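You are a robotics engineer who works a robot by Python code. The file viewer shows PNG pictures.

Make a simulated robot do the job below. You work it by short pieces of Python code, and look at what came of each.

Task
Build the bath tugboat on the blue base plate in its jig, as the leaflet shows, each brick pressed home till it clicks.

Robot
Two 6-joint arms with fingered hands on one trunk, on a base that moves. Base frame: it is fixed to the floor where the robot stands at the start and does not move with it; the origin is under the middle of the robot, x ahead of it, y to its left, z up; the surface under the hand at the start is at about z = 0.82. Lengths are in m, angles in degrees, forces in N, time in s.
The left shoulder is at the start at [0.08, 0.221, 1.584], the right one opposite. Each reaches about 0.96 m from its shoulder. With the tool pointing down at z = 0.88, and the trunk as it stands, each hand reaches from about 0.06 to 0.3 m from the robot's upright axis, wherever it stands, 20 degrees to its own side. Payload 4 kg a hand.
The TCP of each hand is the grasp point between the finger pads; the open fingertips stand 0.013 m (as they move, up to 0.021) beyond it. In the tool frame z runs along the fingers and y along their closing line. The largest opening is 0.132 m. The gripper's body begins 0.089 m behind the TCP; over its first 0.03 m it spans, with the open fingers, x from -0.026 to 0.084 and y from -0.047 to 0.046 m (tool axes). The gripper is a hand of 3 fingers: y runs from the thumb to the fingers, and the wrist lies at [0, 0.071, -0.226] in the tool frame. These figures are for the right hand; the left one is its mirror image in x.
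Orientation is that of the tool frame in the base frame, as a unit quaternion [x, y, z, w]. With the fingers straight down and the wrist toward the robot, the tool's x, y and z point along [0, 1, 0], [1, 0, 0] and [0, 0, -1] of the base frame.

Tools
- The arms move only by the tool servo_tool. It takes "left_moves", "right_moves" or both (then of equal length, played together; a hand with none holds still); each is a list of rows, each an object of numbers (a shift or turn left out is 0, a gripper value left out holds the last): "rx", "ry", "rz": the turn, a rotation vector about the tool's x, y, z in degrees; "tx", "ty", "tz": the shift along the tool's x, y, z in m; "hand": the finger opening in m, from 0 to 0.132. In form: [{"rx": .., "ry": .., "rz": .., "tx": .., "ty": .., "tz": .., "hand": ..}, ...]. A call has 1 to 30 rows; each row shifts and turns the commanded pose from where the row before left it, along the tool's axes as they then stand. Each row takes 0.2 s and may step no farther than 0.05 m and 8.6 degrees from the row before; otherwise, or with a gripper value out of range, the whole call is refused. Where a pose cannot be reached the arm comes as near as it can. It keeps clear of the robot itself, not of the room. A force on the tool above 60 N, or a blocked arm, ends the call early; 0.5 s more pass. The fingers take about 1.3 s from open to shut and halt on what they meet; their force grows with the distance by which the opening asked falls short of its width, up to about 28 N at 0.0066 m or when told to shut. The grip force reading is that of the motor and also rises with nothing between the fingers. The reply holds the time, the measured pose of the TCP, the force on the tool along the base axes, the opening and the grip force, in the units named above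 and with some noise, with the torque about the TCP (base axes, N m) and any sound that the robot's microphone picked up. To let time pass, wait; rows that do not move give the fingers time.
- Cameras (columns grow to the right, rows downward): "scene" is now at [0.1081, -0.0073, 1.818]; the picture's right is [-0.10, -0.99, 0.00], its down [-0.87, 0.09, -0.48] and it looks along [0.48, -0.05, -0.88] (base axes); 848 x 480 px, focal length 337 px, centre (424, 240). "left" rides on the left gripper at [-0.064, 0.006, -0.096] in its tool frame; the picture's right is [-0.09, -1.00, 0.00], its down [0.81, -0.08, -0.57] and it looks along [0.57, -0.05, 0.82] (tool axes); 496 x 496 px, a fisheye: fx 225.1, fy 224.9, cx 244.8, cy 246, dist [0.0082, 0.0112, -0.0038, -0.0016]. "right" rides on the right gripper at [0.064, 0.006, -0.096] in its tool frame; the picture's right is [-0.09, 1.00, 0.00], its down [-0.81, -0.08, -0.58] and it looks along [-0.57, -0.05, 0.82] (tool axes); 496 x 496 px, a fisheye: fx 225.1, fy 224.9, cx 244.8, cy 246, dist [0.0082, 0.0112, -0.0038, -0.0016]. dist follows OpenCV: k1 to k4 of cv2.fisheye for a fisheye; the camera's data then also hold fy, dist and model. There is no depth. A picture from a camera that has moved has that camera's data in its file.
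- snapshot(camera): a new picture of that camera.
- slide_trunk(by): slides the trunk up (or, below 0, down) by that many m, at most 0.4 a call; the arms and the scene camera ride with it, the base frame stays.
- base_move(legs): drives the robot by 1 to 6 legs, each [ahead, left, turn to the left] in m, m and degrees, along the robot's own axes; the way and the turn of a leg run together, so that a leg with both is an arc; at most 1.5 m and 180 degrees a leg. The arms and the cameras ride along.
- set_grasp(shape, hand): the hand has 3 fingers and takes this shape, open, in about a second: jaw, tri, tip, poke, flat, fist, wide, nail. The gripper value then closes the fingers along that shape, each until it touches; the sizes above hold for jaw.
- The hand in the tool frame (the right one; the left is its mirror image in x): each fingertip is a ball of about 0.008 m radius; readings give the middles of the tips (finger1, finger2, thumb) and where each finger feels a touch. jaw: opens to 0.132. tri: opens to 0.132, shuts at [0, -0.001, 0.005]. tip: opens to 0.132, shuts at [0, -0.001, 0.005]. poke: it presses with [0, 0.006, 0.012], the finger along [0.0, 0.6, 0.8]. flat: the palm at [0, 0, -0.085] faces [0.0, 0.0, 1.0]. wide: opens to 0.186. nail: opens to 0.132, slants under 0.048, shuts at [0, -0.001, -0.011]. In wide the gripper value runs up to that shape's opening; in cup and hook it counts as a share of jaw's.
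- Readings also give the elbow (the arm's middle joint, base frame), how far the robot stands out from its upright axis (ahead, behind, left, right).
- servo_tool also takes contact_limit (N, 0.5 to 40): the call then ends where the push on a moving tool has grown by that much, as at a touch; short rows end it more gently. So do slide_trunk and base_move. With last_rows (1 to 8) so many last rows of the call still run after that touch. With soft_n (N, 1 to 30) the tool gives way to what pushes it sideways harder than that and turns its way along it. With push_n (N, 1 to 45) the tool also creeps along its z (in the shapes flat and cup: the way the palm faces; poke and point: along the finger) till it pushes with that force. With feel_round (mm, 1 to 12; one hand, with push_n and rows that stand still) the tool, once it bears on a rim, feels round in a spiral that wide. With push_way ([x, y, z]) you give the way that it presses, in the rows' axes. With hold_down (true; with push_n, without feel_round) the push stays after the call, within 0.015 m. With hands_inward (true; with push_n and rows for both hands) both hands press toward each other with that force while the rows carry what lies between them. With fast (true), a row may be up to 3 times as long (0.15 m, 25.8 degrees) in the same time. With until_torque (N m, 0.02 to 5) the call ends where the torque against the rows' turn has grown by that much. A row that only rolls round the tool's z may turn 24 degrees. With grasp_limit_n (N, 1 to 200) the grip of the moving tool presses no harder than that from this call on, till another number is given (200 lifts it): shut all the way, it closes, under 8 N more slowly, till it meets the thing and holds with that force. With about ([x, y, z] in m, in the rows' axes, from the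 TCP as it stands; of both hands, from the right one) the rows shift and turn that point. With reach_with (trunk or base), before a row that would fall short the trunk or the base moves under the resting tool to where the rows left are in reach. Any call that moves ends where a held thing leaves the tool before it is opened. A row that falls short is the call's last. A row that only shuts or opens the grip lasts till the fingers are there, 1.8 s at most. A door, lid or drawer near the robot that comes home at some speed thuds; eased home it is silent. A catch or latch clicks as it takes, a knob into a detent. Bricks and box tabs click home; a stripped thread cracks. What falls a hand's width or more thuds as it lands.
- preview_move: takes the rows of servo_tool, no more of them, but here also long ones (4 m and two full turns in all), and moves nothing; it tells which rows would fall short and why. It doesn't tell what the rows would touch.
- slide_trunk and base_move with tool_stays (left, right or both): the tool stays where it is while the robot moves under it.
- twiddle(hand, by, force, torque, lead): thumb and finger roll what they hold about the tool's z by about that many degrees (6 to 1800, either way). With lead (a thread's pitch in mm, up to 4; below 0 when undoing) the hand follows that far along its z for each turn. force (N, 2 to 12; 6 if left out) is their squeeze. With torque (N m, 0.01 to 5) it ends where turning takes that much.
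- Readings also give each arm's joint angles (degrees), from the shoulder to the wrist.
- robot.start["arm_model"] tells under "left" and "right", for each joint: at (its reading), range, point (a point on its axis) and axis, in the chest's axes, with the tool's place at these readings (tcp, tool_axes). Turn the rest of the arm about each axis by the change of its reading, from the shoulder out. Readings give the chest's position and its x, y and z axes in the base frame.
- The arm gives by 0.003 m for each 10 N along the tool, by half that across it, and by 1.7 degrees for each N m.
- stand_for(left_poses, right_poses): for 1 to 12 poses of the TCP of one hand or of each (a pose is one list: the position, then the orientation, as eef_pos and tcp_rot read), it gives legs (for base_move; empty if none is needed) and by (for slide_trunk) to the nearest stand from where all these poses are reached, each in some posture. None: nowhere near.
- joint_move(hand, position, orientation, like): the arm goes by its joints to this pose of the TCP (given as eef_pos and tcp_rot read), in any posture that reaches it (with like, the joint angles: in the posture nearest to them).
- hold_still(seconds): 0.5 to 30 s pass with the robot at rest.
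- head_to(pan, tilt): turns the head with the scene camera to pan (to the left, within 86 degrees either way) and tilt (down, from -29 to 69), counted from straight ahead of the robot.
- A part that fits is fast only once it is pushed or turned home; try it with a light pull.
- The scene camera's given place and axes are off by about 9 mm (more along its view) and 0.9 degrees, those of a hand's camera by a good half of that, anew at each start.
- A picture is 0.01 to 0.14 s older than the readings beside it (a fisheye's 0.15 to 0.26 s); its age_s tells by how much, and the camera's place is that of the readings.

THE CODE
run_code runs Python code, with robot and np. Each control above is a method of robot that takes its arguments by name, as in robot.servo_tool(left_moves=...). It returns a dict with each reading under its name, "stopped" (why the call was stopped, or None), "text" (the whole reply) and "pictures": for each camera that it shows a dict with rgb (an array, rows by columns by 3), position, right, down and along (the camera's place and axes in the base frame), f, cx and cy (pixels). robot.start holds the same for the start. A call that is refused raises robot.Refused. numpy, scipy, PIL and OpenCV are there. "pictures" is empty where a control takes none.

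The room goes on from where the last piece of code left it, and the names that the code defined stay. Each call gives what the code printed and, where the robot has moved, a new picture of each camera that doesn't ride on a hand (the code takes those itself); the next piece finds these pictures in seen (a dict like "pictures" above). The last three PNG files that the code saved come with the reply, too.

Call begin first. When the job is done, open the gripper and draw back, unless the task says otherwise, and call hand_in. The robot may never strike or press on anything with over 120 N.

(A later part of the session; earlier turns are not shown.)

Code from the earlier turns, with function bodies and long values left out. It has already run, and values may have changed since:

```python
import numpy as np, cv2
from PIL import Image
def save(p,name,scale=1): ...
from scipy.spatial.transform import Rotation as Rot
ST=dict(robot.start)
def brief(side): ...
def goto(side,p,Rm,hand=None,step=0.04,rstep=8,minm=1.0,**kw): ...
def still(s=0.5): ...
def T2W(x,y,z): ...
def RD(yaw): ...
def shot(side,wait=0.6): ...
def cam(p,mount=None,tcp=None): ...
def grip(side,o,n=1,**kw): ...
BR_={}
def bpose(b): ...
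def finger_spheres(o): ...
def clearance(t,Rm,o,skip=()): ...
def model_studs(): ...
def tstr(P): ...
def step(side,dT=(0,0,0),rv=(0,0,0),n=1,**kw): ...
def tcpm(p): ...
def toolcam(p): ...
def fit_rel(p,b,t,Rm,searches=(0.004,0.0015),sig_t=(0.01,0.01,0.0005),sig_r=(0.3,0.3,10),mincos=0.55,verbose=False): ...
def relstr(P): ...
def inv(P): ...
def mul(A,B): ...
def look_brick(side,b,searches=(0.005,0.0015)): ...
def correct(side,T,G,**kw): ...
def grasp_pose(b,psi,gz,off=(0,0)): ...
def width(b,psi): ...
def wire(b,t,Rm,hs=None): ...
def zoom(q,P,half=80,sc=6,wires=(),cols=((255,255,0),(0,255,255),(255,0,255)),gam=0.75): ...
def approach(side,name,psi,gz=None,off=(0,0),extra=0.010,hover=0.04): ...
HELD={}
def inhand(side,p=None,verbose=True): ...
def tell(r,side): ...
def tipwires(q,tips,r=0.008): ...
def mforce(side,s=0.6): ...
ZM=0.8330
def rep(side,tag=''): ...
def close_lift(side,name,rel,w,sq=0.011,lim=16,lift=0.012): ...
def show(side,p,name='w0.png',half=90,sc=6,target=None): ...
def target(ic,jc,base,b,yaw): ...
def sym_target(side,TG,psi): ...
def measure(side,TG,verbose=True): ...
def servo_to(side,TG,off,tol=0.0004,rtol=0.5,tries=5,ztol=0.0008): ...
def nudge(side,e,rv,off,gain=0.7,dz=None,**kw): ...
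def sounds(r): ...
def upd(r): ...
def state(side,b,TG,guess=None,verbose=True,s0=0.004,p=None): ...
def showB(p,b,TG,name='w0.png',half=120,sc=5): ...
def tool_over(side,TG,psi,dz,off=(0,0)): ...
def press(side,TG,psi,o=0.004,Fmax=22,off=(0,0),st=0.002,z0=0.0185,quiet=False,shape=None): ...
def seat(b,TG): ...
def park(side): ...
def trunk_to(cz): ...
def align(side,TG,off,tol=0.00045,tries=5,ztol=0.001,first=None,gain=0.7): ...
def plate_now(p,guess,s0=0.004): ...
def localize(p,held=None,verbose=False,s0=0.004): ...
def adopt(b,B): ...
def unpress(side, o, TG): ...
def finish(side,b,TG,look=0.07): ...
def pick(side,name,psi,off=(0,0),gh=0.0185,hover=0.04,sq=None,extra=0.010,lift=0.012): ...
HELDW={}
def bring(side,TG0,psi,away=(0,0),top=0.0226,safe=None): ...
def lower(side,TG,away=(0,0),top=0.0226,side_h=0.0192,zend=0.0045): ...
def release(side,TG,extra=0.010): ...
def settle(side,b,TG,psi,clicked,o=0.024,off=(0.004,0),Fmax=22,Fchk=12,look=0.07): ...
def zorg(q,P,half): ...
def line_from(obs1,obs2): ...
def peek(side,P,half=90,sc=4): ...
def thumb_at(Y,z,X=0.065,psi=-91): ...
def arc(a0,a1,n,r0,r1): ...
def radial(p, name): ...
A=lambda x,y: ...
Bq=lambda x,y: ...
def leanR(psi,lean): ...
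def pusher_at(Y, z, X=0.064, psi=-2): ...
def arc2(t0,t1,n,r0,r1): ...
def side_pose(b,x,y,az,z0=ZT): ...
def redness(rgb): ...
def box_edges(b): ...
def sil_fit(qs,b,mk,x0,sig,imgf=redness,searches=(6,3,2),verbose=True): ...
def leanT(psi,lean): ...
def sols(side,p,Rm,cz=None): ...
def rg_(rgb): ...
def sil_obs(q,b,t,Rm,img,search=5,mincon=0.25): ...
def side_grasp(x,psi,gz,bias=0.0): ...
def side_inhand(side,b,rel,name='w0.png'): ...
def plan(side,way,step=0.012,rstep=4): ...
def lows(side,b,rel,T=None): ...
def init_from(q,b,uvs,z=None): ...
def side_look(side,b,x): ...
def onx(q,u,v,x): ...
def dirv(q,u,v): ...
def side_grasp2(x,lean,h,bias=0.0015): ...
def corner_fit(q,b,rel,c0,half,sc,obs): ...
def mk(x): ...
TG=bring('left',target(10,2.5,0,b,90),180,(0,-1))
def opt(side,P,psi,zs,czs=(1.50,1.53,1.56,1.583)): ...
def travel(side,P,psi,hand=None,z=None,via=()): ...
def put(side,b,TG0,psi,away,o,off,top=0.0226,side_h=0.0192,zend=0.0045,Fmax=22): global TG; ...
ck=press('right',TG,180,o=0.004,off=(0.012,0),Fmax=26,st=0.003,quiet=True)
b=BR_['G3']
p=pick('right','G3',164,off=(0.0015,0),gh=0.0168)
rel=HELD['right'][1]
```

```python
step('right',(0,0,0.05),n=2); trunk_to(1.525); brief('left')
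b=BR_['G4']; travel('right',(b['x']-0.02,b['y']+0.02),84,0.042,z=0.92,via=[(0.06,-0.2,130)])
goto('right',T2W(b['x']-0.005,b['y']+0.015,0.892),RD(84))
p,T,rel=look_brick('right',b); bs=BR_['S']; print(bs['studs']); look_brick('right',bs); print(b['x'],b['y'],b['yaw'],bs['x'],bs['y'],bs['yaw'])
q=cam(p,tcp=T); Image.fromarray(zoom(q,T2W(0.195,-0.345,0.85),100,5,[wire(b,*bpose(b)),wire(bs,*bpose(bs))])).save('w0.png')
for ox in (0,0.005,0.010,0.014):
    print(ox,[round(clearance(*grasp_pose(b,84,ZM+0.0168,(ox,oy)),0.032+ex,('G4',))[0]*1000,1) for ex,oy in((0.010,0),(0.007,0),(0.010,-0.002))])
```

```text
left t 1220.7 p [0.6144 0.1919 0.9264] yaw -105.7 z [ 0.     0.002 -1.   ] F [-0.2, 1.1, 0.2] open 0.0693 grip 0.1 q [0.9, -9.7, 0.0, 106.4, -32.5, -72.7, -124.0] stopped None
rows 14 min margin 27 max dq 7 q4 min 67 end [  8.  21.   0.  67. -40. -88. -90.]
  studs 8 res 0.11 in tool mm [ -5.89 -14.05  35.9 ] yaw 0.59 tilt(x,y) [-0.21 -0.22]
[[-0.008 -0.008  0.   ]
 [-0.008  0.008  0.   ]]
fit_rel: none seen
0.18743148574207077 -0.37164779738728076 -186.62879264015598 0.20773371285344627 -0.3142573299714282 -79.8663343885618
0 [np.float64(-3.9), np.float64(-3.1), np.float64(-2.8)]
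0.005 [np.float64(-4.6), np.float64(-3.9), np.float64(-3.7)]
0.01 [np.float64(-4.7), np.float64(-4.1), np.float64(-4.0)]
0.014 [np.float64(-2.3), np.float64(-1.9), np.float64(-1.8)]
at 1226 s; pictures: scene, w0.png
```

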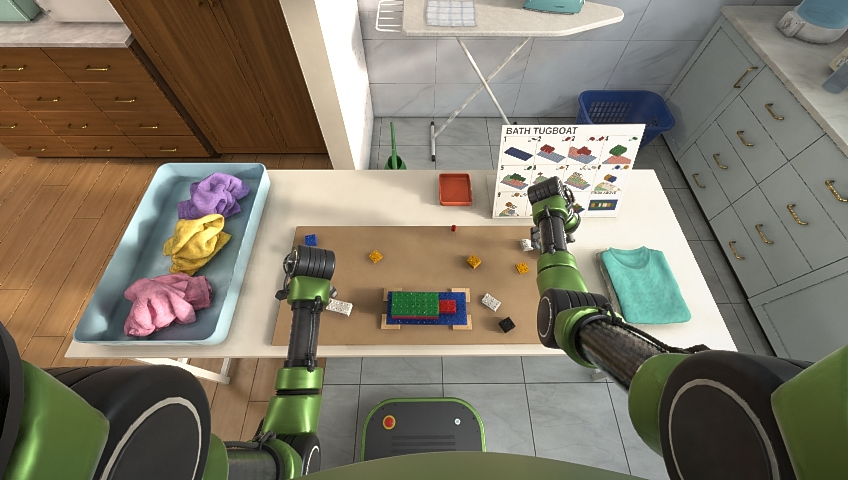

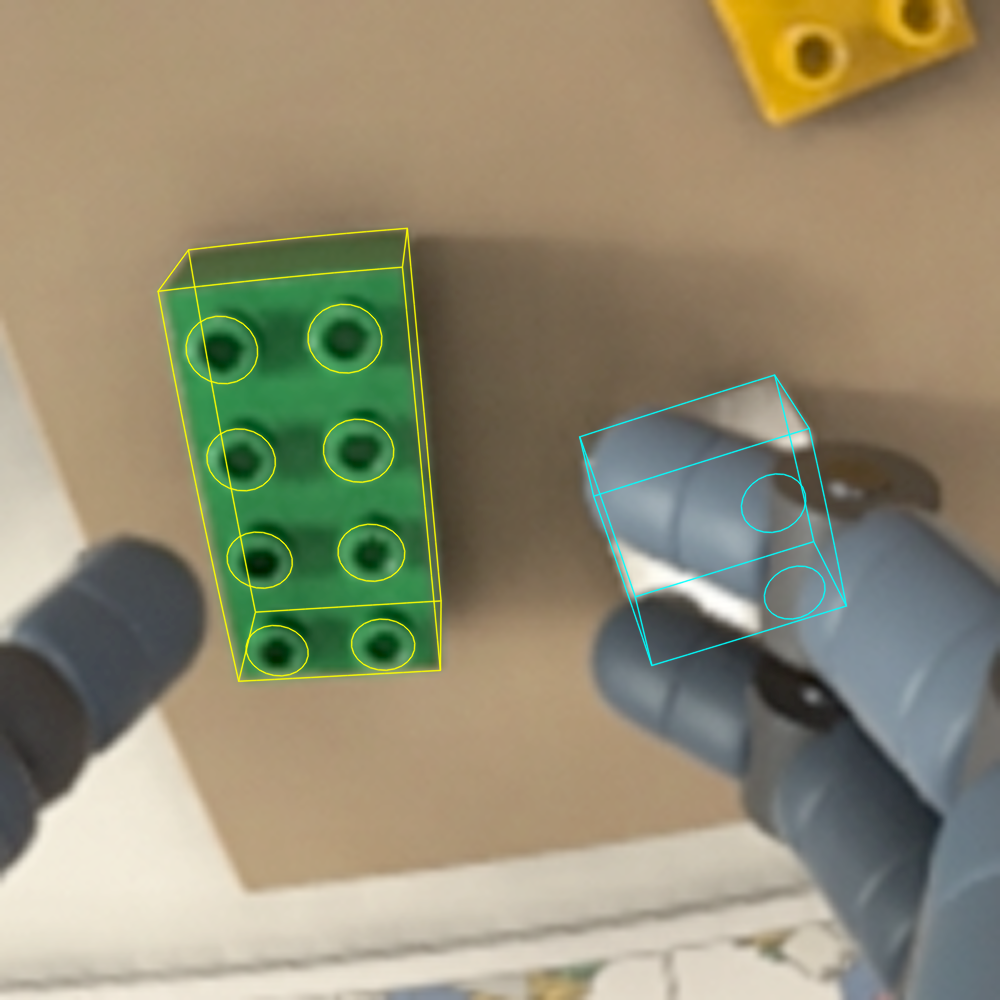

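```python
p=pick('right','G4',84,off=(0.008,-0.0005),gh=0.0168,extra=0.008); show('right',p,'w2.png',sc=4,half=120)
rel=HELD['right'][1]
```

```text
clearance (np.float64(-0.004133369435522206), 'S')
  studs 8 res 0.10 in tool mm [-7.7   1.54 35.38] yaw 0.12 tilt(x,y) [-0.14  0.31]
  studs 8 res 0.13 in tool mm [-9.61  0.67 13.13] yaw 0.12 tilt(x,y) [ 0.29 -0.27]
  studs 8 res 0.10 in tool mm [-6.55 -0.   -6.55] yaw -0.44 tilt(x,y) [-0.02 -0.23]
  studs 8 res 0.11 in tool mm [-7.81  0.41 -6.29] yaw 0.15 tilt(x,y) [0.06 0.27]
grasp error mm [ 0.19 -0.1  -0.49] zseen 0.8566
held z 0.8622 F [ 0.08  0.13 -0.26] open 0.0291 grip 15.9 tips [[11.4, 21.2, 5.5], [-12.0, 21.5, 4.6], [-0.2, -21.8, 2.7]] touch [[0.0112, 0.0146, 0.005], [-0.0118, 0.0152, 0.0052], [-0.0003, -0.0151, 0.0029]]
  studs 8 res 0.10 in tool mm [-8.08 -0.21 -6.73] yaw -0.06 tilt(x,y) [0.6  2.03]
at 1236 s; pictures: scene, w2.png
```

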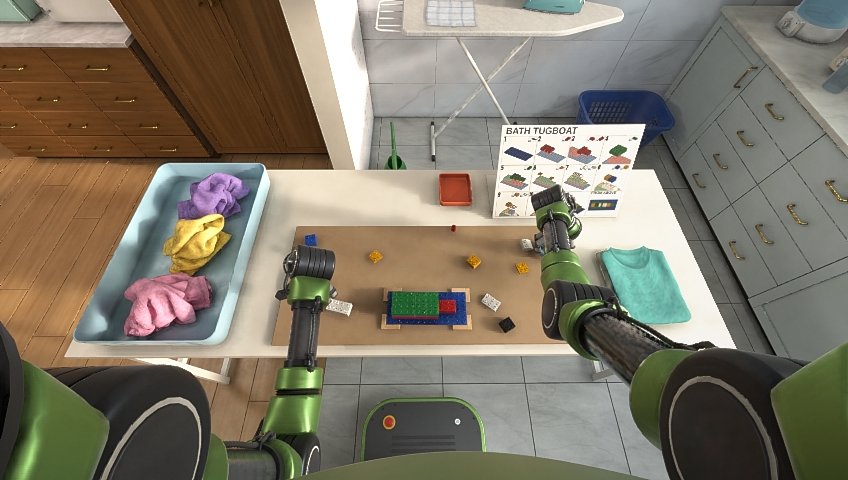

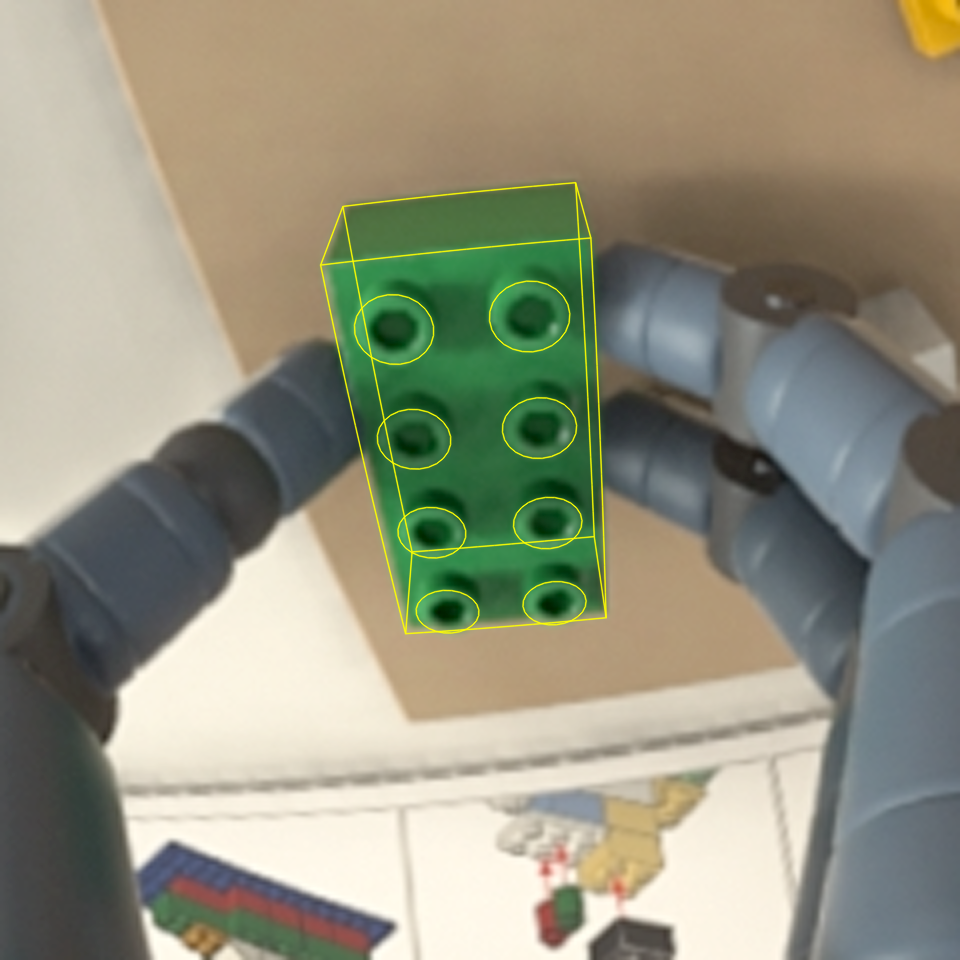

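```python
put('right',b,target(10.5,2.5,0.0192,b,90),180,(0,-1),0.004,(0.001,0.008),Fmax=30)
```

```text
bottom err mm [ 0.84 -5.87 32.17] rot [-0.68  0.3   0.03] | n 11 rel [-7.9 -0.8 -6.8] F [0.08, 0.0, -0.25] grip 16.5
  bottom err mm [-0.79 -2.35 25.46] rot [-0.3   0.42  0.06] | n 12 rel [-7.9 -0.8 -6.9] F [-0.28, -0.01, 0.22] grip 15.4
  bottom err mm [-0.32 -2.31 14.74] rot [-0.23  0.41 -0.06] | n 11 rel [-7.9 -0.8 -6.8] F [0.28, 0.28, -0.14] grip 16.1
  bottom err mm [-0.71 -0.38 13.97] rot [-0.33  0.47  0.03] | n 11 rel [-7.8 -0.8 -6.9] F [0.19, -0.12, -0.41] grip 15.8
  bottom err mm [ 0.26 -0.09 13.31] rot [-0.26  0.46  0.02] | n 11 rel [-7.8 -0.8 -6.9] F [0.35, 0.32, 0.08] grip 16.0
  bottom err mm [ 0.17 -0.92 12.78] rot [-0.29  0.45  0.01] | n 11 rel [-7.9 -0.8 -6.9] F [0.24, -0.12, -0.08] grip 15.6
  bottom err mm [ 0.06 -0.66 10.09] rot [-0.32  0.45 -0.04] | n 11 rel [-7.8 -0.8 -6.9] F [0.23, -0.24, -0.64] grip 16.1
  bottom err mm [-0.18 -0.22  7.37] rot [-0.32  0.5  -0.12] | n 10 rel [-7.8 -0.8 -6.9] F [0.14, -0.25, -0.24] grip 16.4
  bottom err mm [-0.23  0.02  4.64] rot [-0.29  0.57 -0.1 ] | n 10 rel [-7.8 -0.8 -6.9] F [-0.16, -0.22, 0.07] grip 16.2
  G4 top err mm [-0.11  0.1   3.75] rot [ 0.43 -0.41 -0.05] | studs 8 res 0.05 nloc 11
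click on release False
  SOUND ['heard: click']
  press: click True F [-2.21, -2.53, 21.5] tips [[11.9, 8.7, 3.6], [-11.8, 9.2, 5.1], [-0.3, -11.2, 3.8]]
  G4 top err mm [-0.06 -0.11  0.26] rot [-0.15 -1.19 -0.16] | studs 8 res 0.08 nloc 35
  plate offset mm [-0.1 -0.3  1.2]
  ==> G4 clicked
at 1273 s; pictures: scene, w1.png, w0.png
```

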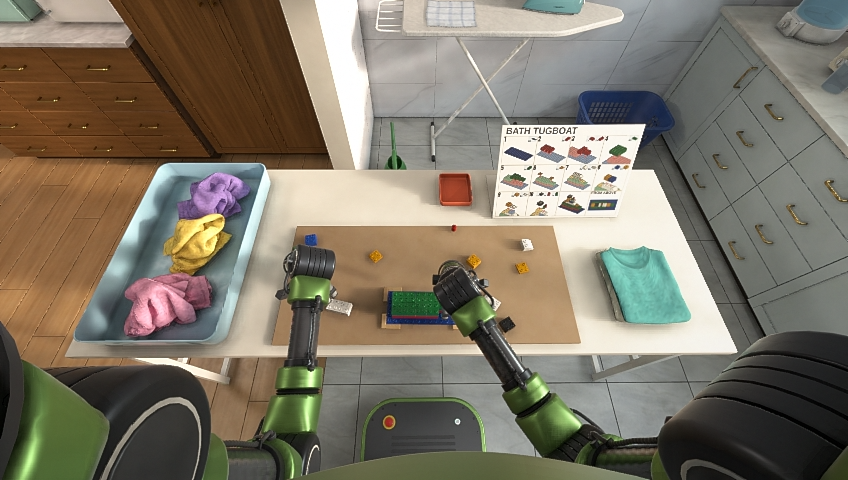

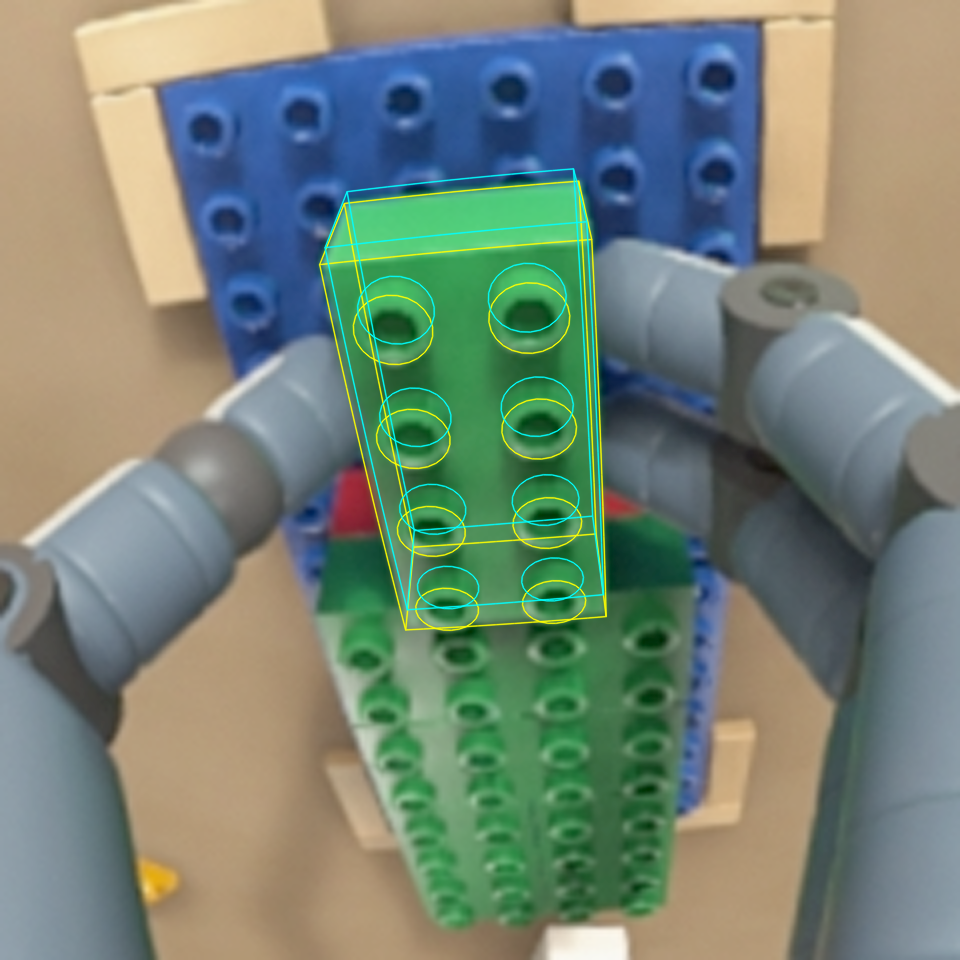

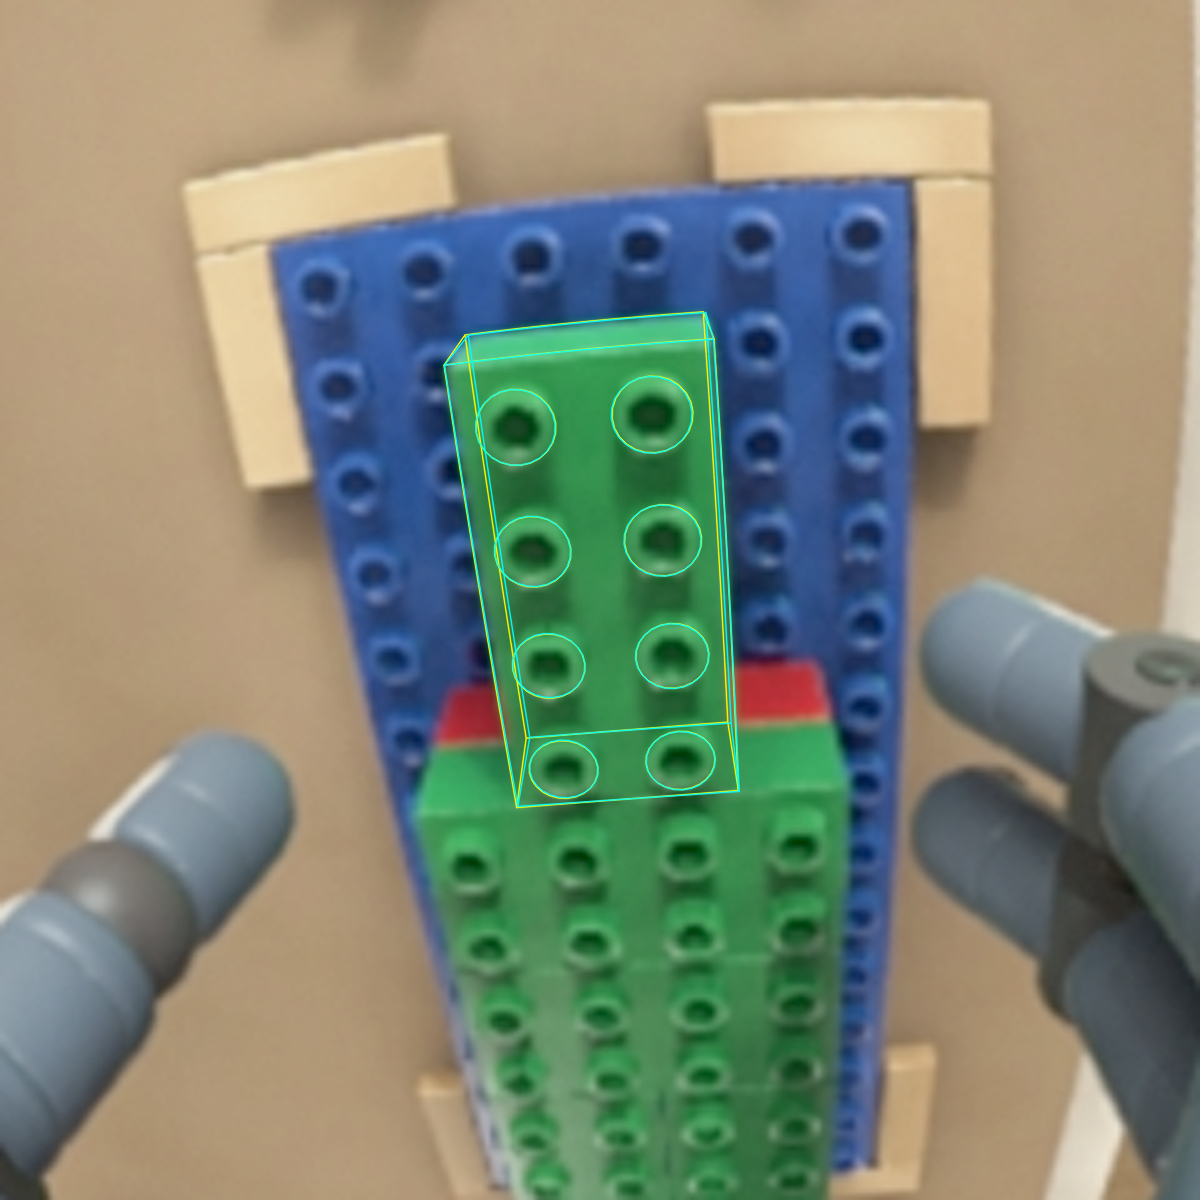

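```python
b=BR_['P2']; travel('right',(b['x'],b['y']),108,z=0.925)
r=upd(robot.set_grasp(shape='nail',hand='right')); grip('right',0.042,2)
goto('right',T2W(b['x'],b['y'],0.868),RD(108))
p,T,rel=look_brick('right',b); print((p['tips']*1000).round(1).tolist(),ST['right_opening'],b['zseen']); save(p,'w0.png',2)
```

```text
rows 11 min margin 28 max dq 4 q4 min 85 end [   1.   10.    0.   85.  -38.  -81. -107.]
  studs 4 res 0.03 in tool mm [-0.34 -0.74 24.52] yaw 0.59 tilt(x,y) [-0.08 -0.12]
[[11.4, 29.6, -10.3], [-11.9, 28.5, -10.9], [0.6, -30.0, -12.6]] 0.0421 0.8427543206781205
at 1281 s; pictures: scene, w0.png
```

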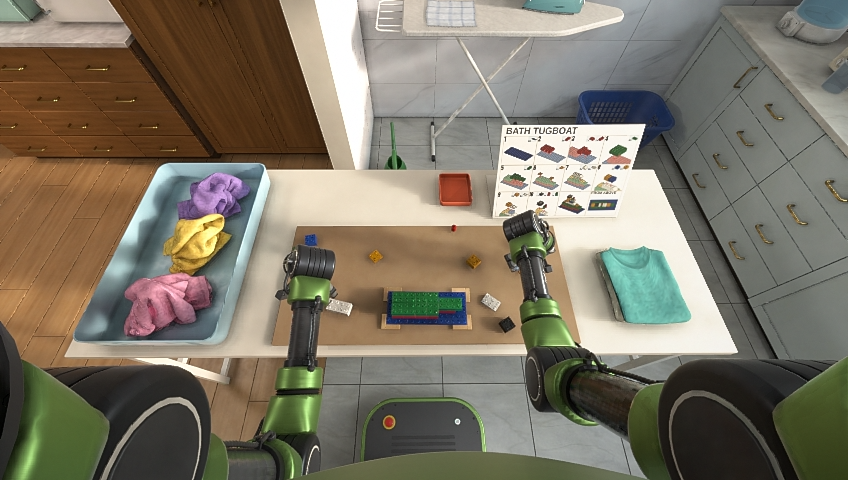

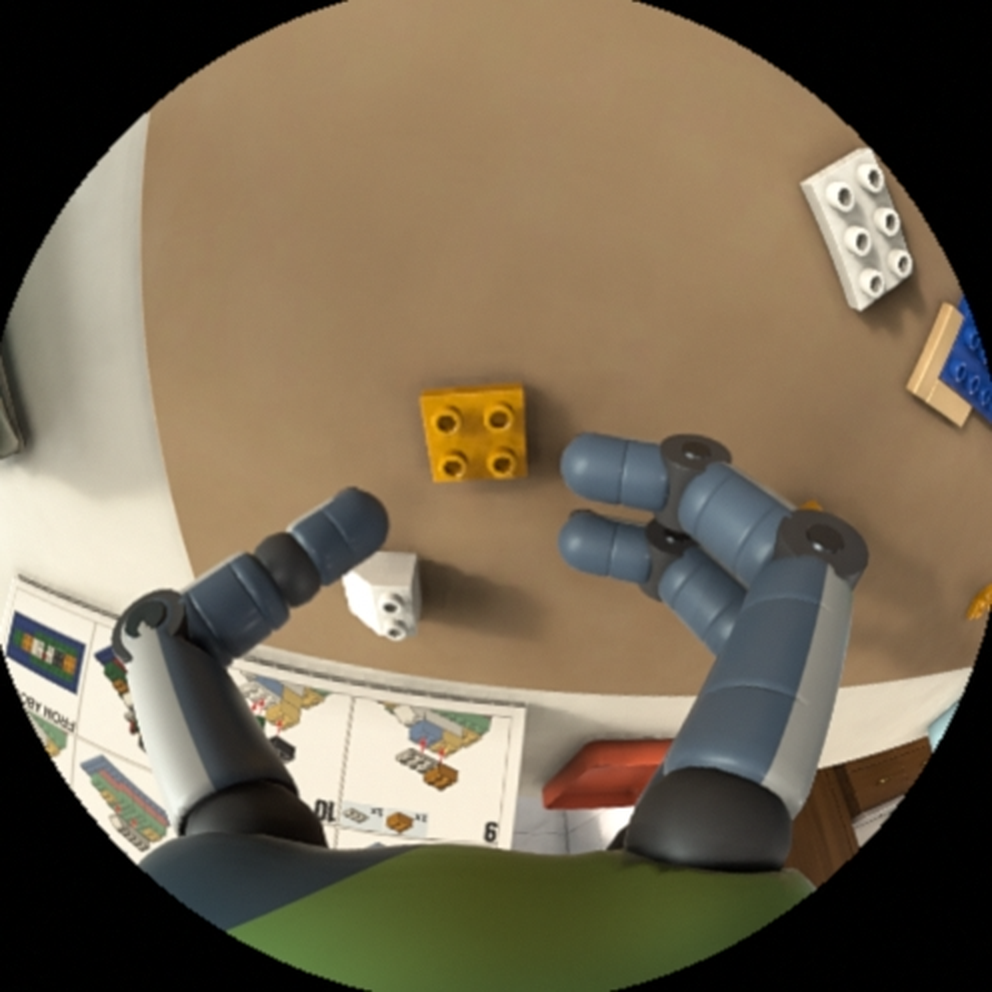

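```python
def approach_thin(side,name,psi,o,off=(0,0),zs=(0.018,0.003)):
    b=BR_[name]
    for z in zs:
        p,T,rel=look_brick(side,b); correct(side,T,grasp_pose(b,psi,ZM+z,off),step=0.008)
    for k in range(3):
        p,T,rel=look_brick(side,b); G=grasp_pose(b,psi,ZM+zs[-1]-(b['z']-b['zseen']),off); e=mul(inv(T),G)
        if np.abs(e[0][:2]).max()<0.0006 and np.degrees(Rot.from_matrix(e[1]).magnitude())<0.7 or k==2: break
        correct(side,T,G)
    return p,rel
p,rel=approach_thin('right','P2',108,0.042)
r=upd(robot.servo_tool(right_moves=[{}]*6,push_n=3)); tell(r,'right')
rep('right'); p,T,rel=look_brick('right',b); Image.fromarray(zoom(toolcam(p),np.array([0,0,-0.008]),90,6,[wire(b,*rel)])).save('w0.png')
```

```text
studs 4 res 0.05 in tool mm [-0.36 -0.76 24.51] yaw 0.57 tilt(x,y) [-0.08 -0.11]
  studs 4 res 0.12 in tool mm [-0.17 -0.53  9.59] yaw -0.04 tilt(x,y) [-0.09 -0.12]
  studs 4 res 0.12 in tool mm [ 0.27  0.37 -7.36] yaw -0.32 tilt(x,y) [0.05 0.32]
time: 1287.0 | right_eef_pos: [0.9111, -0.3221, 0.8292] | right_force: [-0.2, -0.6, 3.7] | right_mean force: [0.05, -0.19, 1.09] | right_torque: [-0.04, -0.04, 0.0] | right_opening: 0.0422 | right_grip_force: 0.0 | right_fingertips: [[0.0114, 0.0296, -0.0103], [-0.0119, 0.0285, -0.0109], [0.0006, -0.03, -0.0126]] | right_touch: [-, -, [0.0001, -0.0301, -0.0019]] | right joints allow a turn about the tool's z of: [290.0, -60.0]
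 z 0.8295 F [-0.11 -0.81  3.94] open 0.0414 grip 0.1 tips [[11.4, 29.6, -10.3], [-11.9, 28.5, -10.9], [0.6, -30.0, -12.6]] touch [None, None, [0.0001, -0.0307, -0.0006]]
  studs 4 res 0.10 in tool mm [  0.91   1.07 -12.68] yaw -0.09 tilt(x,y) [-0.09 -0.03]
at 1289 s; pictures: scene, w0.png
```

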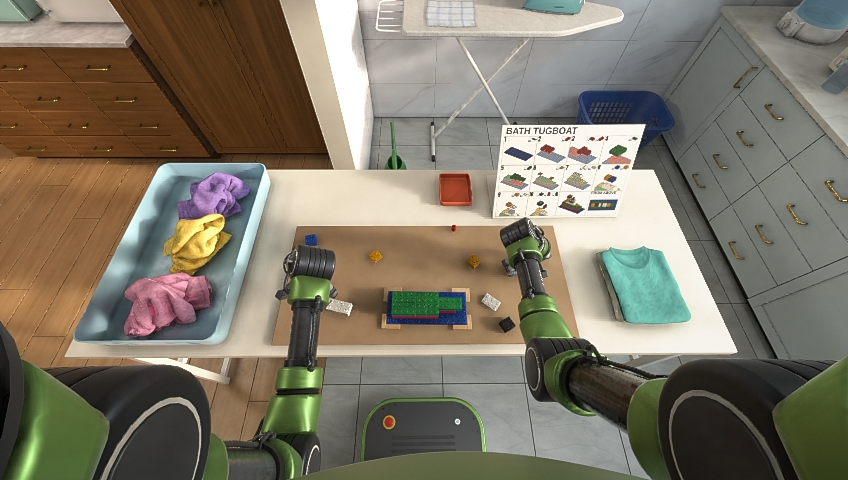

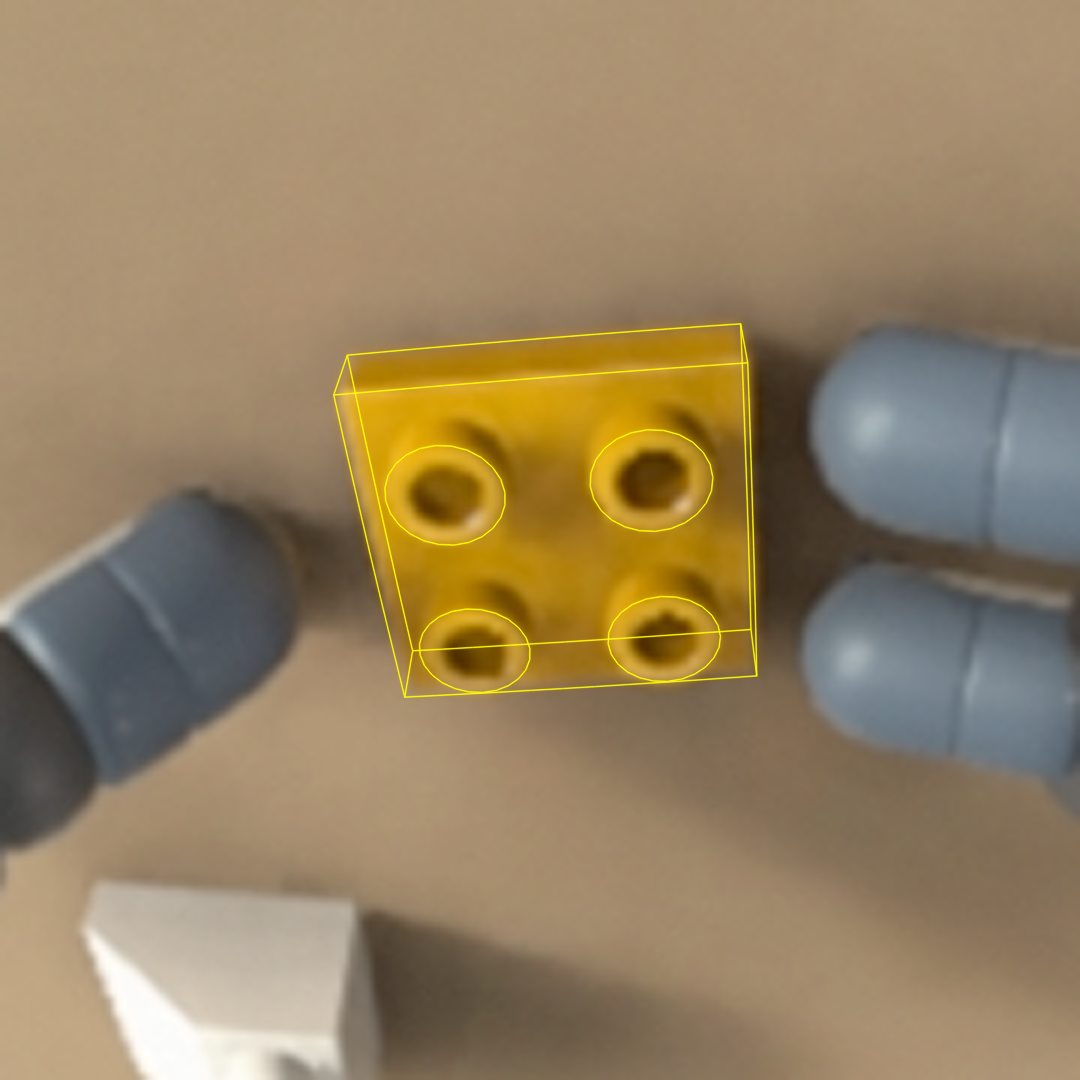

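```python
def zt(side,p,b,rel,name='w0.png',c=(0,0,-0.008)): Image.fromarray(zoom(toolcam(p),np.array(c),90,6,[wire(b,*rel)])).save(name)
r=upd(robot.servo_tool(right_moves=[dict(hand=0.016),{},{}],push_n=3,grasp_limit_n=5)); tell(r,'right')
rep('right'); p=shot('right'); t,Rm,n,res=fit_rel(p,b,*rel,searches=(0.004,0.001),sig_t=(0.003,0.003,0.002),sig_r=(3,3,5),verbose=True); rel=(t,Rm); zt('right',p,b,rel)
```

```text
time: 1289.7 | right_eef_pos: [0.9109, -0.3221, 0.8296] | right_force: [0.4, -1.5, 3.2] | right_mean force: [1.17, -1.17, 2.55] | right_torque: [-0.03, 0.01, 0.0] | right_opening: 0.0266 | right_grip_force: 4.8 | right_fingertips: [[0.0117, 0.0201, -0.0106], [-0.0114, 0.0201, -0.0107], [0.0001, -0.0215, -0.0123]] | right_touch: [[0.012, 0.015, -0.0073], [-0.0114, 0.0142, -0.0073], [-0.0005, -0.0168, -0.0089]] | right joints allow a turn about the tool's z of: [290.0, -60.0]
 z 0.8295 F [ 1.35 -0.97  2.99] open 0.0266 grip 5.4 tips [[11.7, 20.1, -10.6], [-11.4, 20.1, -10.7], [0.1, -21.5, -12.3]] touch [[0.0121, 0.0154, -0.0071], [-0.0112, 0.0143, -0.0069], [-0.0006, -0.0176, -0.0083]]
  studs 4 res 0.12 in tool mm [  0.45  -1.49 -12.2 ] yaw 1.52 tilt(x,y) [0.79 0.01]
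at 1291 s; pictures: scene, w0.png
```

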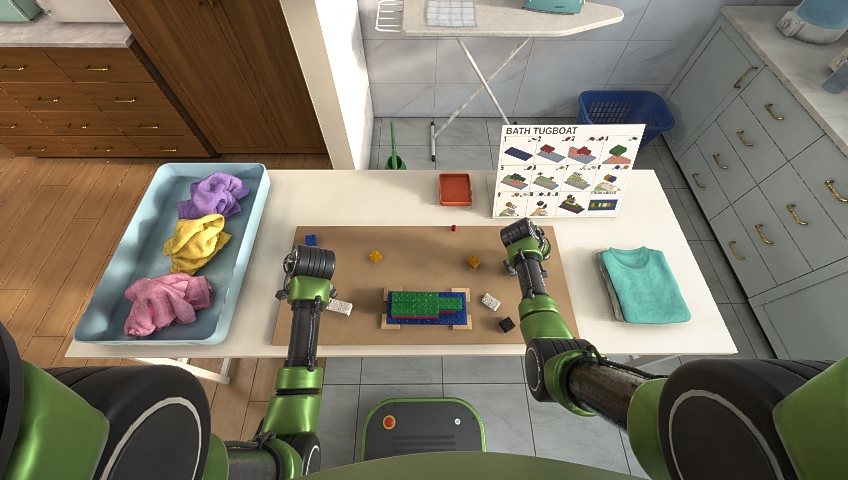

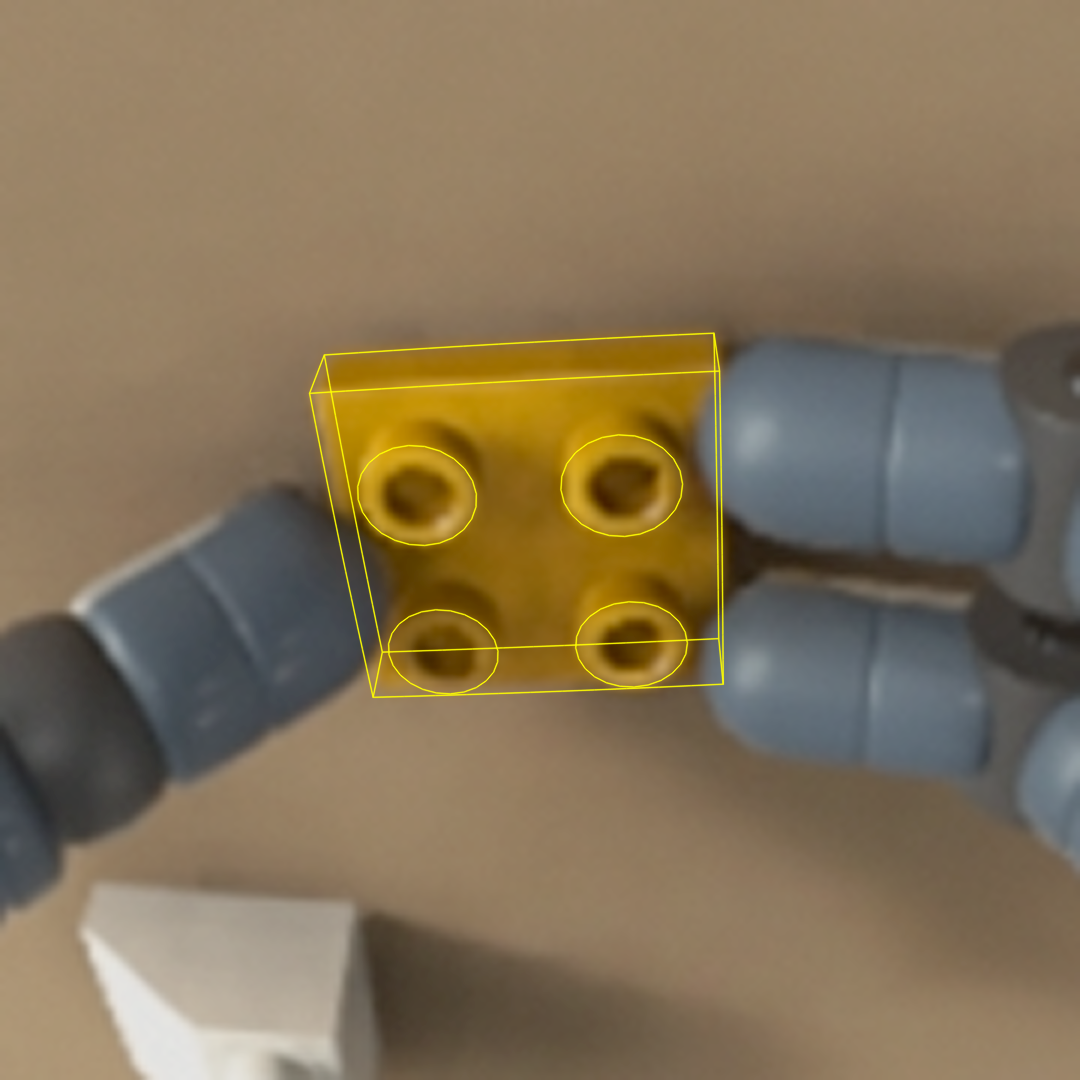

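```python
r=upd(robot.servo_tool(right_moves=[dict(tz=-0.003),dict(tz=-0.004)])); tell(r,'right')
rep('right'); p=shot('right'); t,Rm,n,res=fit_rel(p,b,rel[0]+[0,0,0.002],rel[1],searches=(0.004,0.001),sig_t=(0.003,0.003,0.004),sig_r=(3,3,5),verbose=True); rel2=(t,Rm); zt('right',p,b,rel2)
```

```text
time: 1292.4 | right_eef_pos: [0.9112, -0.3218, 0.8368] | right_force: [-0.5, 0.9, -0.1] | right_torque: [-0.02, -0.02, -0.01] | right_opening: 0.0226 | right_grip_force: 4.8 | right_fingertips: [[0.012, 0.0185, -0.0118], [-0.0128, 0.0184, -0.0108], [0.0002, -0.0203, -0.013]] | right_touch: [[0.0155, 0.0142, -0.0037], [-0.0076, 0.0131, -0.0043], [-0.0044, -0.0172, -0.0033]] | right joints allow a turn about the tool's z of: [290.0, -60.0]
 z 0.8369 F [-0.05 -0.14  0.  ] open 0.0222 grip 4.8 tips [[12.0, 18.5, -11.8], [-12.8, 18.4, -10.8], [-0.4, -20.2, -11.8]] touch [[0.0147, 0.0137, -0.0039], [-0.0084, 0.0137, -0.0035], [-0.0058, -0.0186, -0.0023]]
  studs 3 res 0.06 in tool mm [ 0.41 -2.8  -9.03] yaw 0.75 tilt(x,y) [ 0.46 -4.18]
at 1294 s; pictures: scene, w0.png
```

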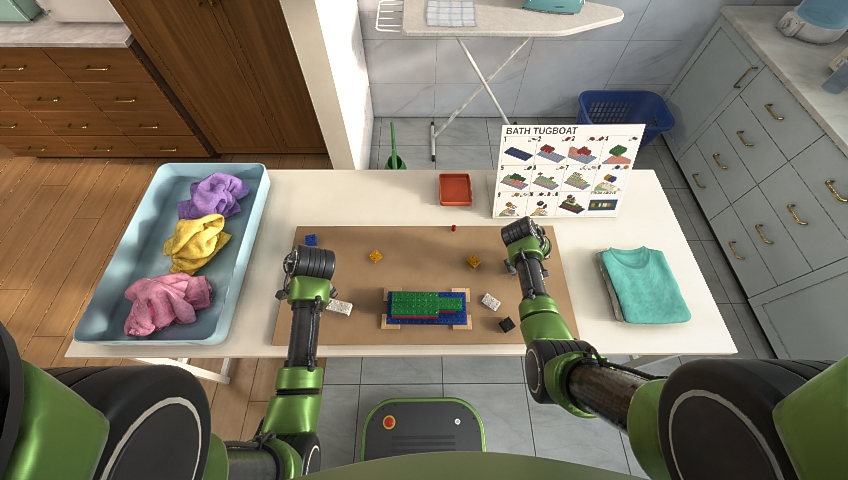

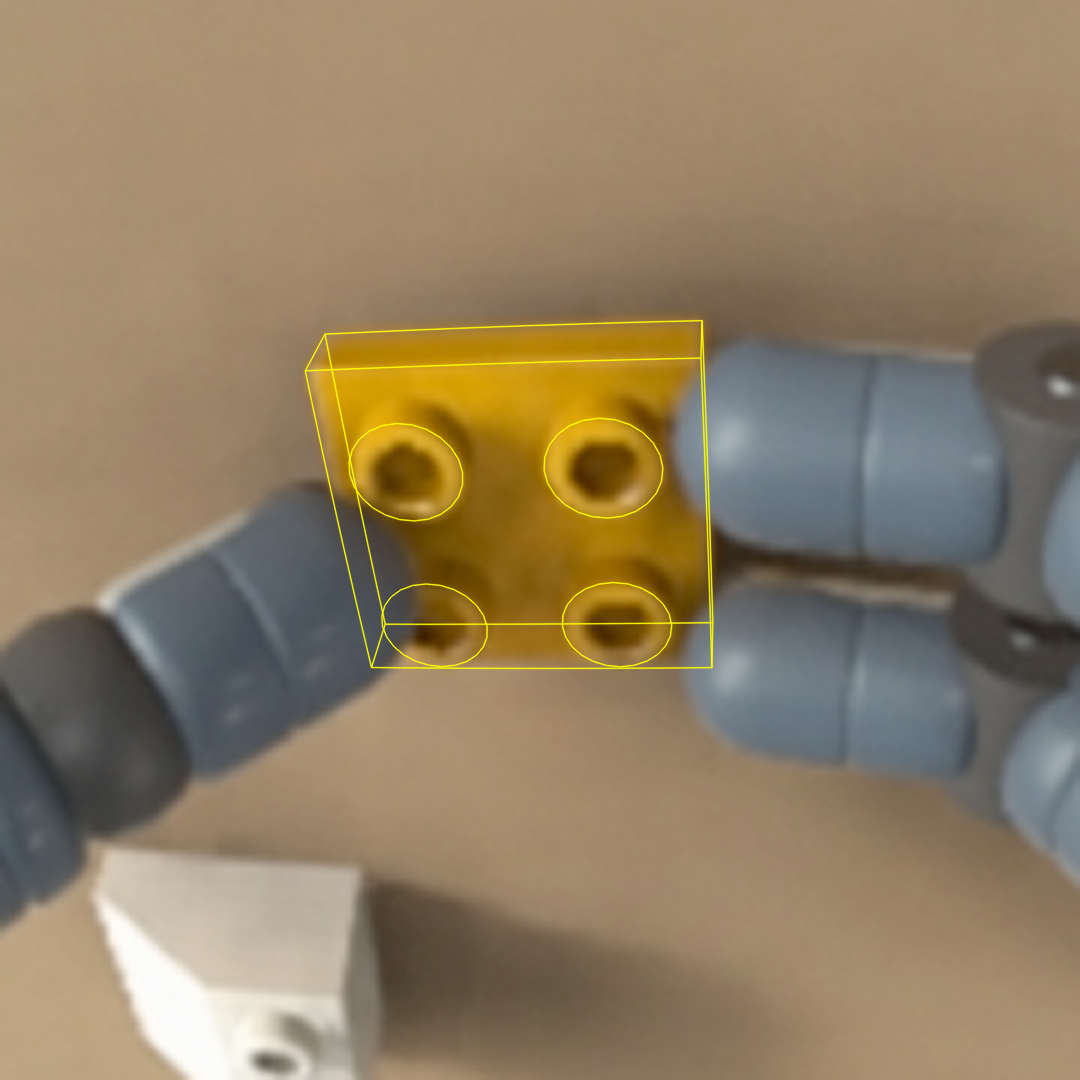

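```python
HELD['right']=(b,rel2); HELDW['right']=0.032; b['on']='hand'
step('right',(0,0,0.005),n=2); rep('right'); p=inhand('right')
step('right',(-0.02,0.02,0.0),n=3); still(2); rep('right'); p=inhand('right'); zt('right',p,b,HELD['right'][1])
```

```text
z 0.8420 F [ 0.14  0.1  -0.12] open 0.0222 grip 4.7 tips [[12.0, 18.5, -11.8], [-12.8, 18.4, -10.8], [-0.4, -20.2, -11.8]] touch [[0.015, 0.0138, -0.0047], [-0.0088, 0.0129, -0.0041], [-0.0049, -0.0179, -0.0014]]
  studs 3 res 0.02 in tool mm [ 0.37 -2.81 -8.94] yaw 0.51 tilt(x,y) [ 0.4 -4.8]
 z 0.8419 F [ 0.03 -0.04  0.07] open 0.0221 grip 5.0 tips [[12.0, 18.5, -11.8], [-12.0, 19.1, -11.1], [0.0, -20.0, -13.1]] touch [[0.0165, 0.0147, -0.0041], [-0.008, 0.0138, -0.0034], [-0.005, -0.0183, -0.0034]]
  studs 3 res 0.04 in tool mm [ 0.35 -2.31 -8.83] yaw 0.12 tilt(x,y) [ 0.68 -3.97]
at 1302 s; pictures: scene, w0.png
```

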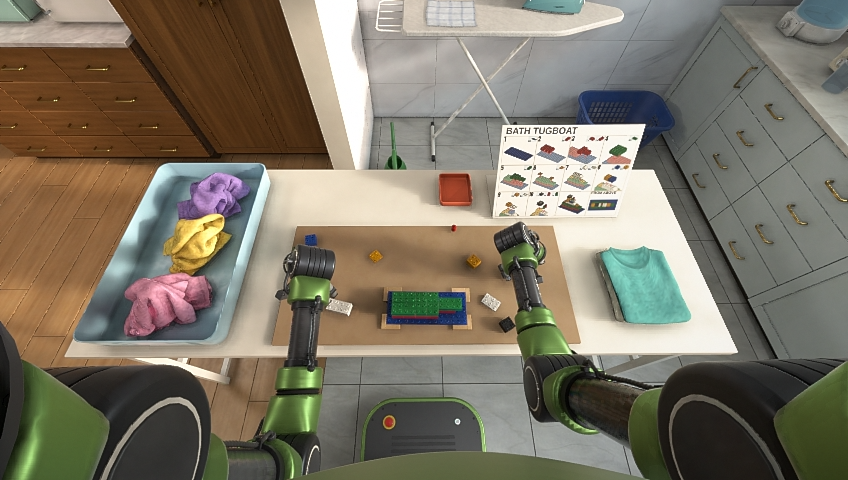

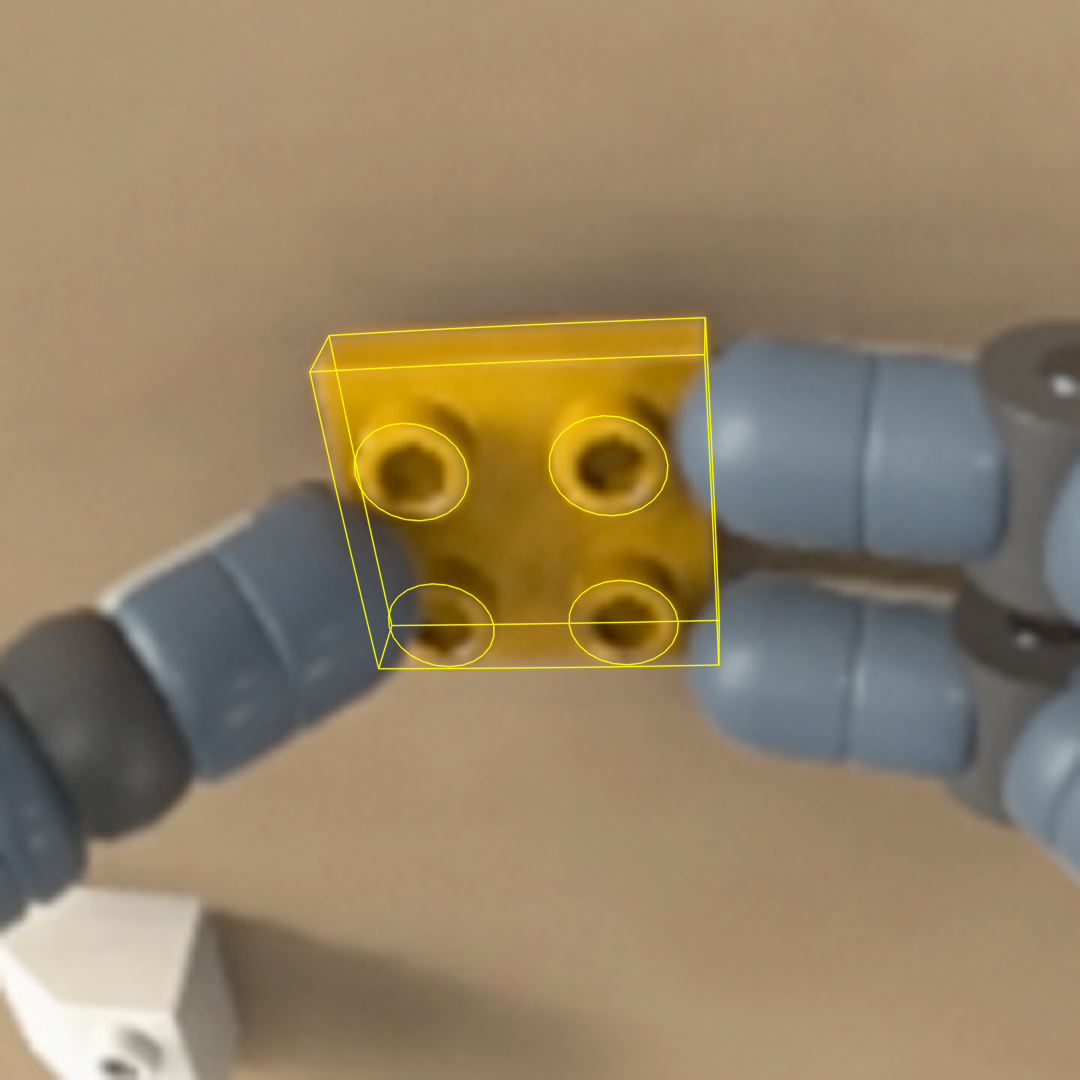

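```python
_fs0=finger_spheres; _shot0=shot; CUR={'shape':'jaw'}
def shot(side,wait=0.6):
    p=_shot0(side,wait); CUR['shape']=ST[side+'_shape']; return p
def finger_spheres(o):
    if CUR['shape']!='nail': return _fs0(o)
    pts=[]
    for x in(0.012,-0.012):
        for dy,dz in((0,0),(.007,-.002),(.014,-.005),(.02,-.008),(.028,-.016),(.036,-.024)): pts.append([x,o/2+0.008+dy,-0.011+dz])
    for s in(0,.007,.014,.022,.03,.04): pts.append([0,-(o/2+0.008+s*0.8),-0.0125-s*0.6])
    return np.array(pts)
TG=bring('right',target(9.5,2.5,0.0384,b,0),180,(0,0),top=0.006)
m=lower('right',TG,(0,0),zend=0.005); show('right',m[0],'w1.png',target=TG,half=100,sc=5)
```

```text
bottom err mm [ 0.7  -1.4  15.78] rot [-0.71 -0.44 -0.94] | n 24 rel [ 0.8 -2.5 -9.5] F [0.17, -0.14, 0.03] grip 4.5
  bottom err mm [ 0.84  0.05 12.48] rot [-0.32 -0.37 -0.53] | n 22 rel [ 0.9 -2.5 -9.7] F [-0.22, 0.24, -0.13] grip 5.6
  bottom err mm [ 0.72  0.25 11.87] rot [-0.35 -0.22 -0.  ] | n 22 rel [ 1.  -2.5 -9.8] F [0.39, -0.12, 0.06] grip 5.8
  bottom err mm [-0.44  0.34 12.43] rot [-0.33 -0.16  0.04] | n 23 rel [ 1.  -2.5 -9.8] F [0.14, -0.1, -0.17] grip 4.8
  bottom err mm [-0.64 -0.32  7.51] rot [-0.35 -0.25  0.01] | n 23 rel [ 1.  -2.5 -9.8] F [-0.08, -0.21, 0.29] grip 5.1
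  bottom err mm [-0.35  0.01  4.17] rot [ 0.64 -0.22  0.63] | n 22 rel [ 1.  -1.8 -9.2] F [1.09, -0.79, 0.28] grip 5.1
at 1314 s; pictures: scene, w1.png
```

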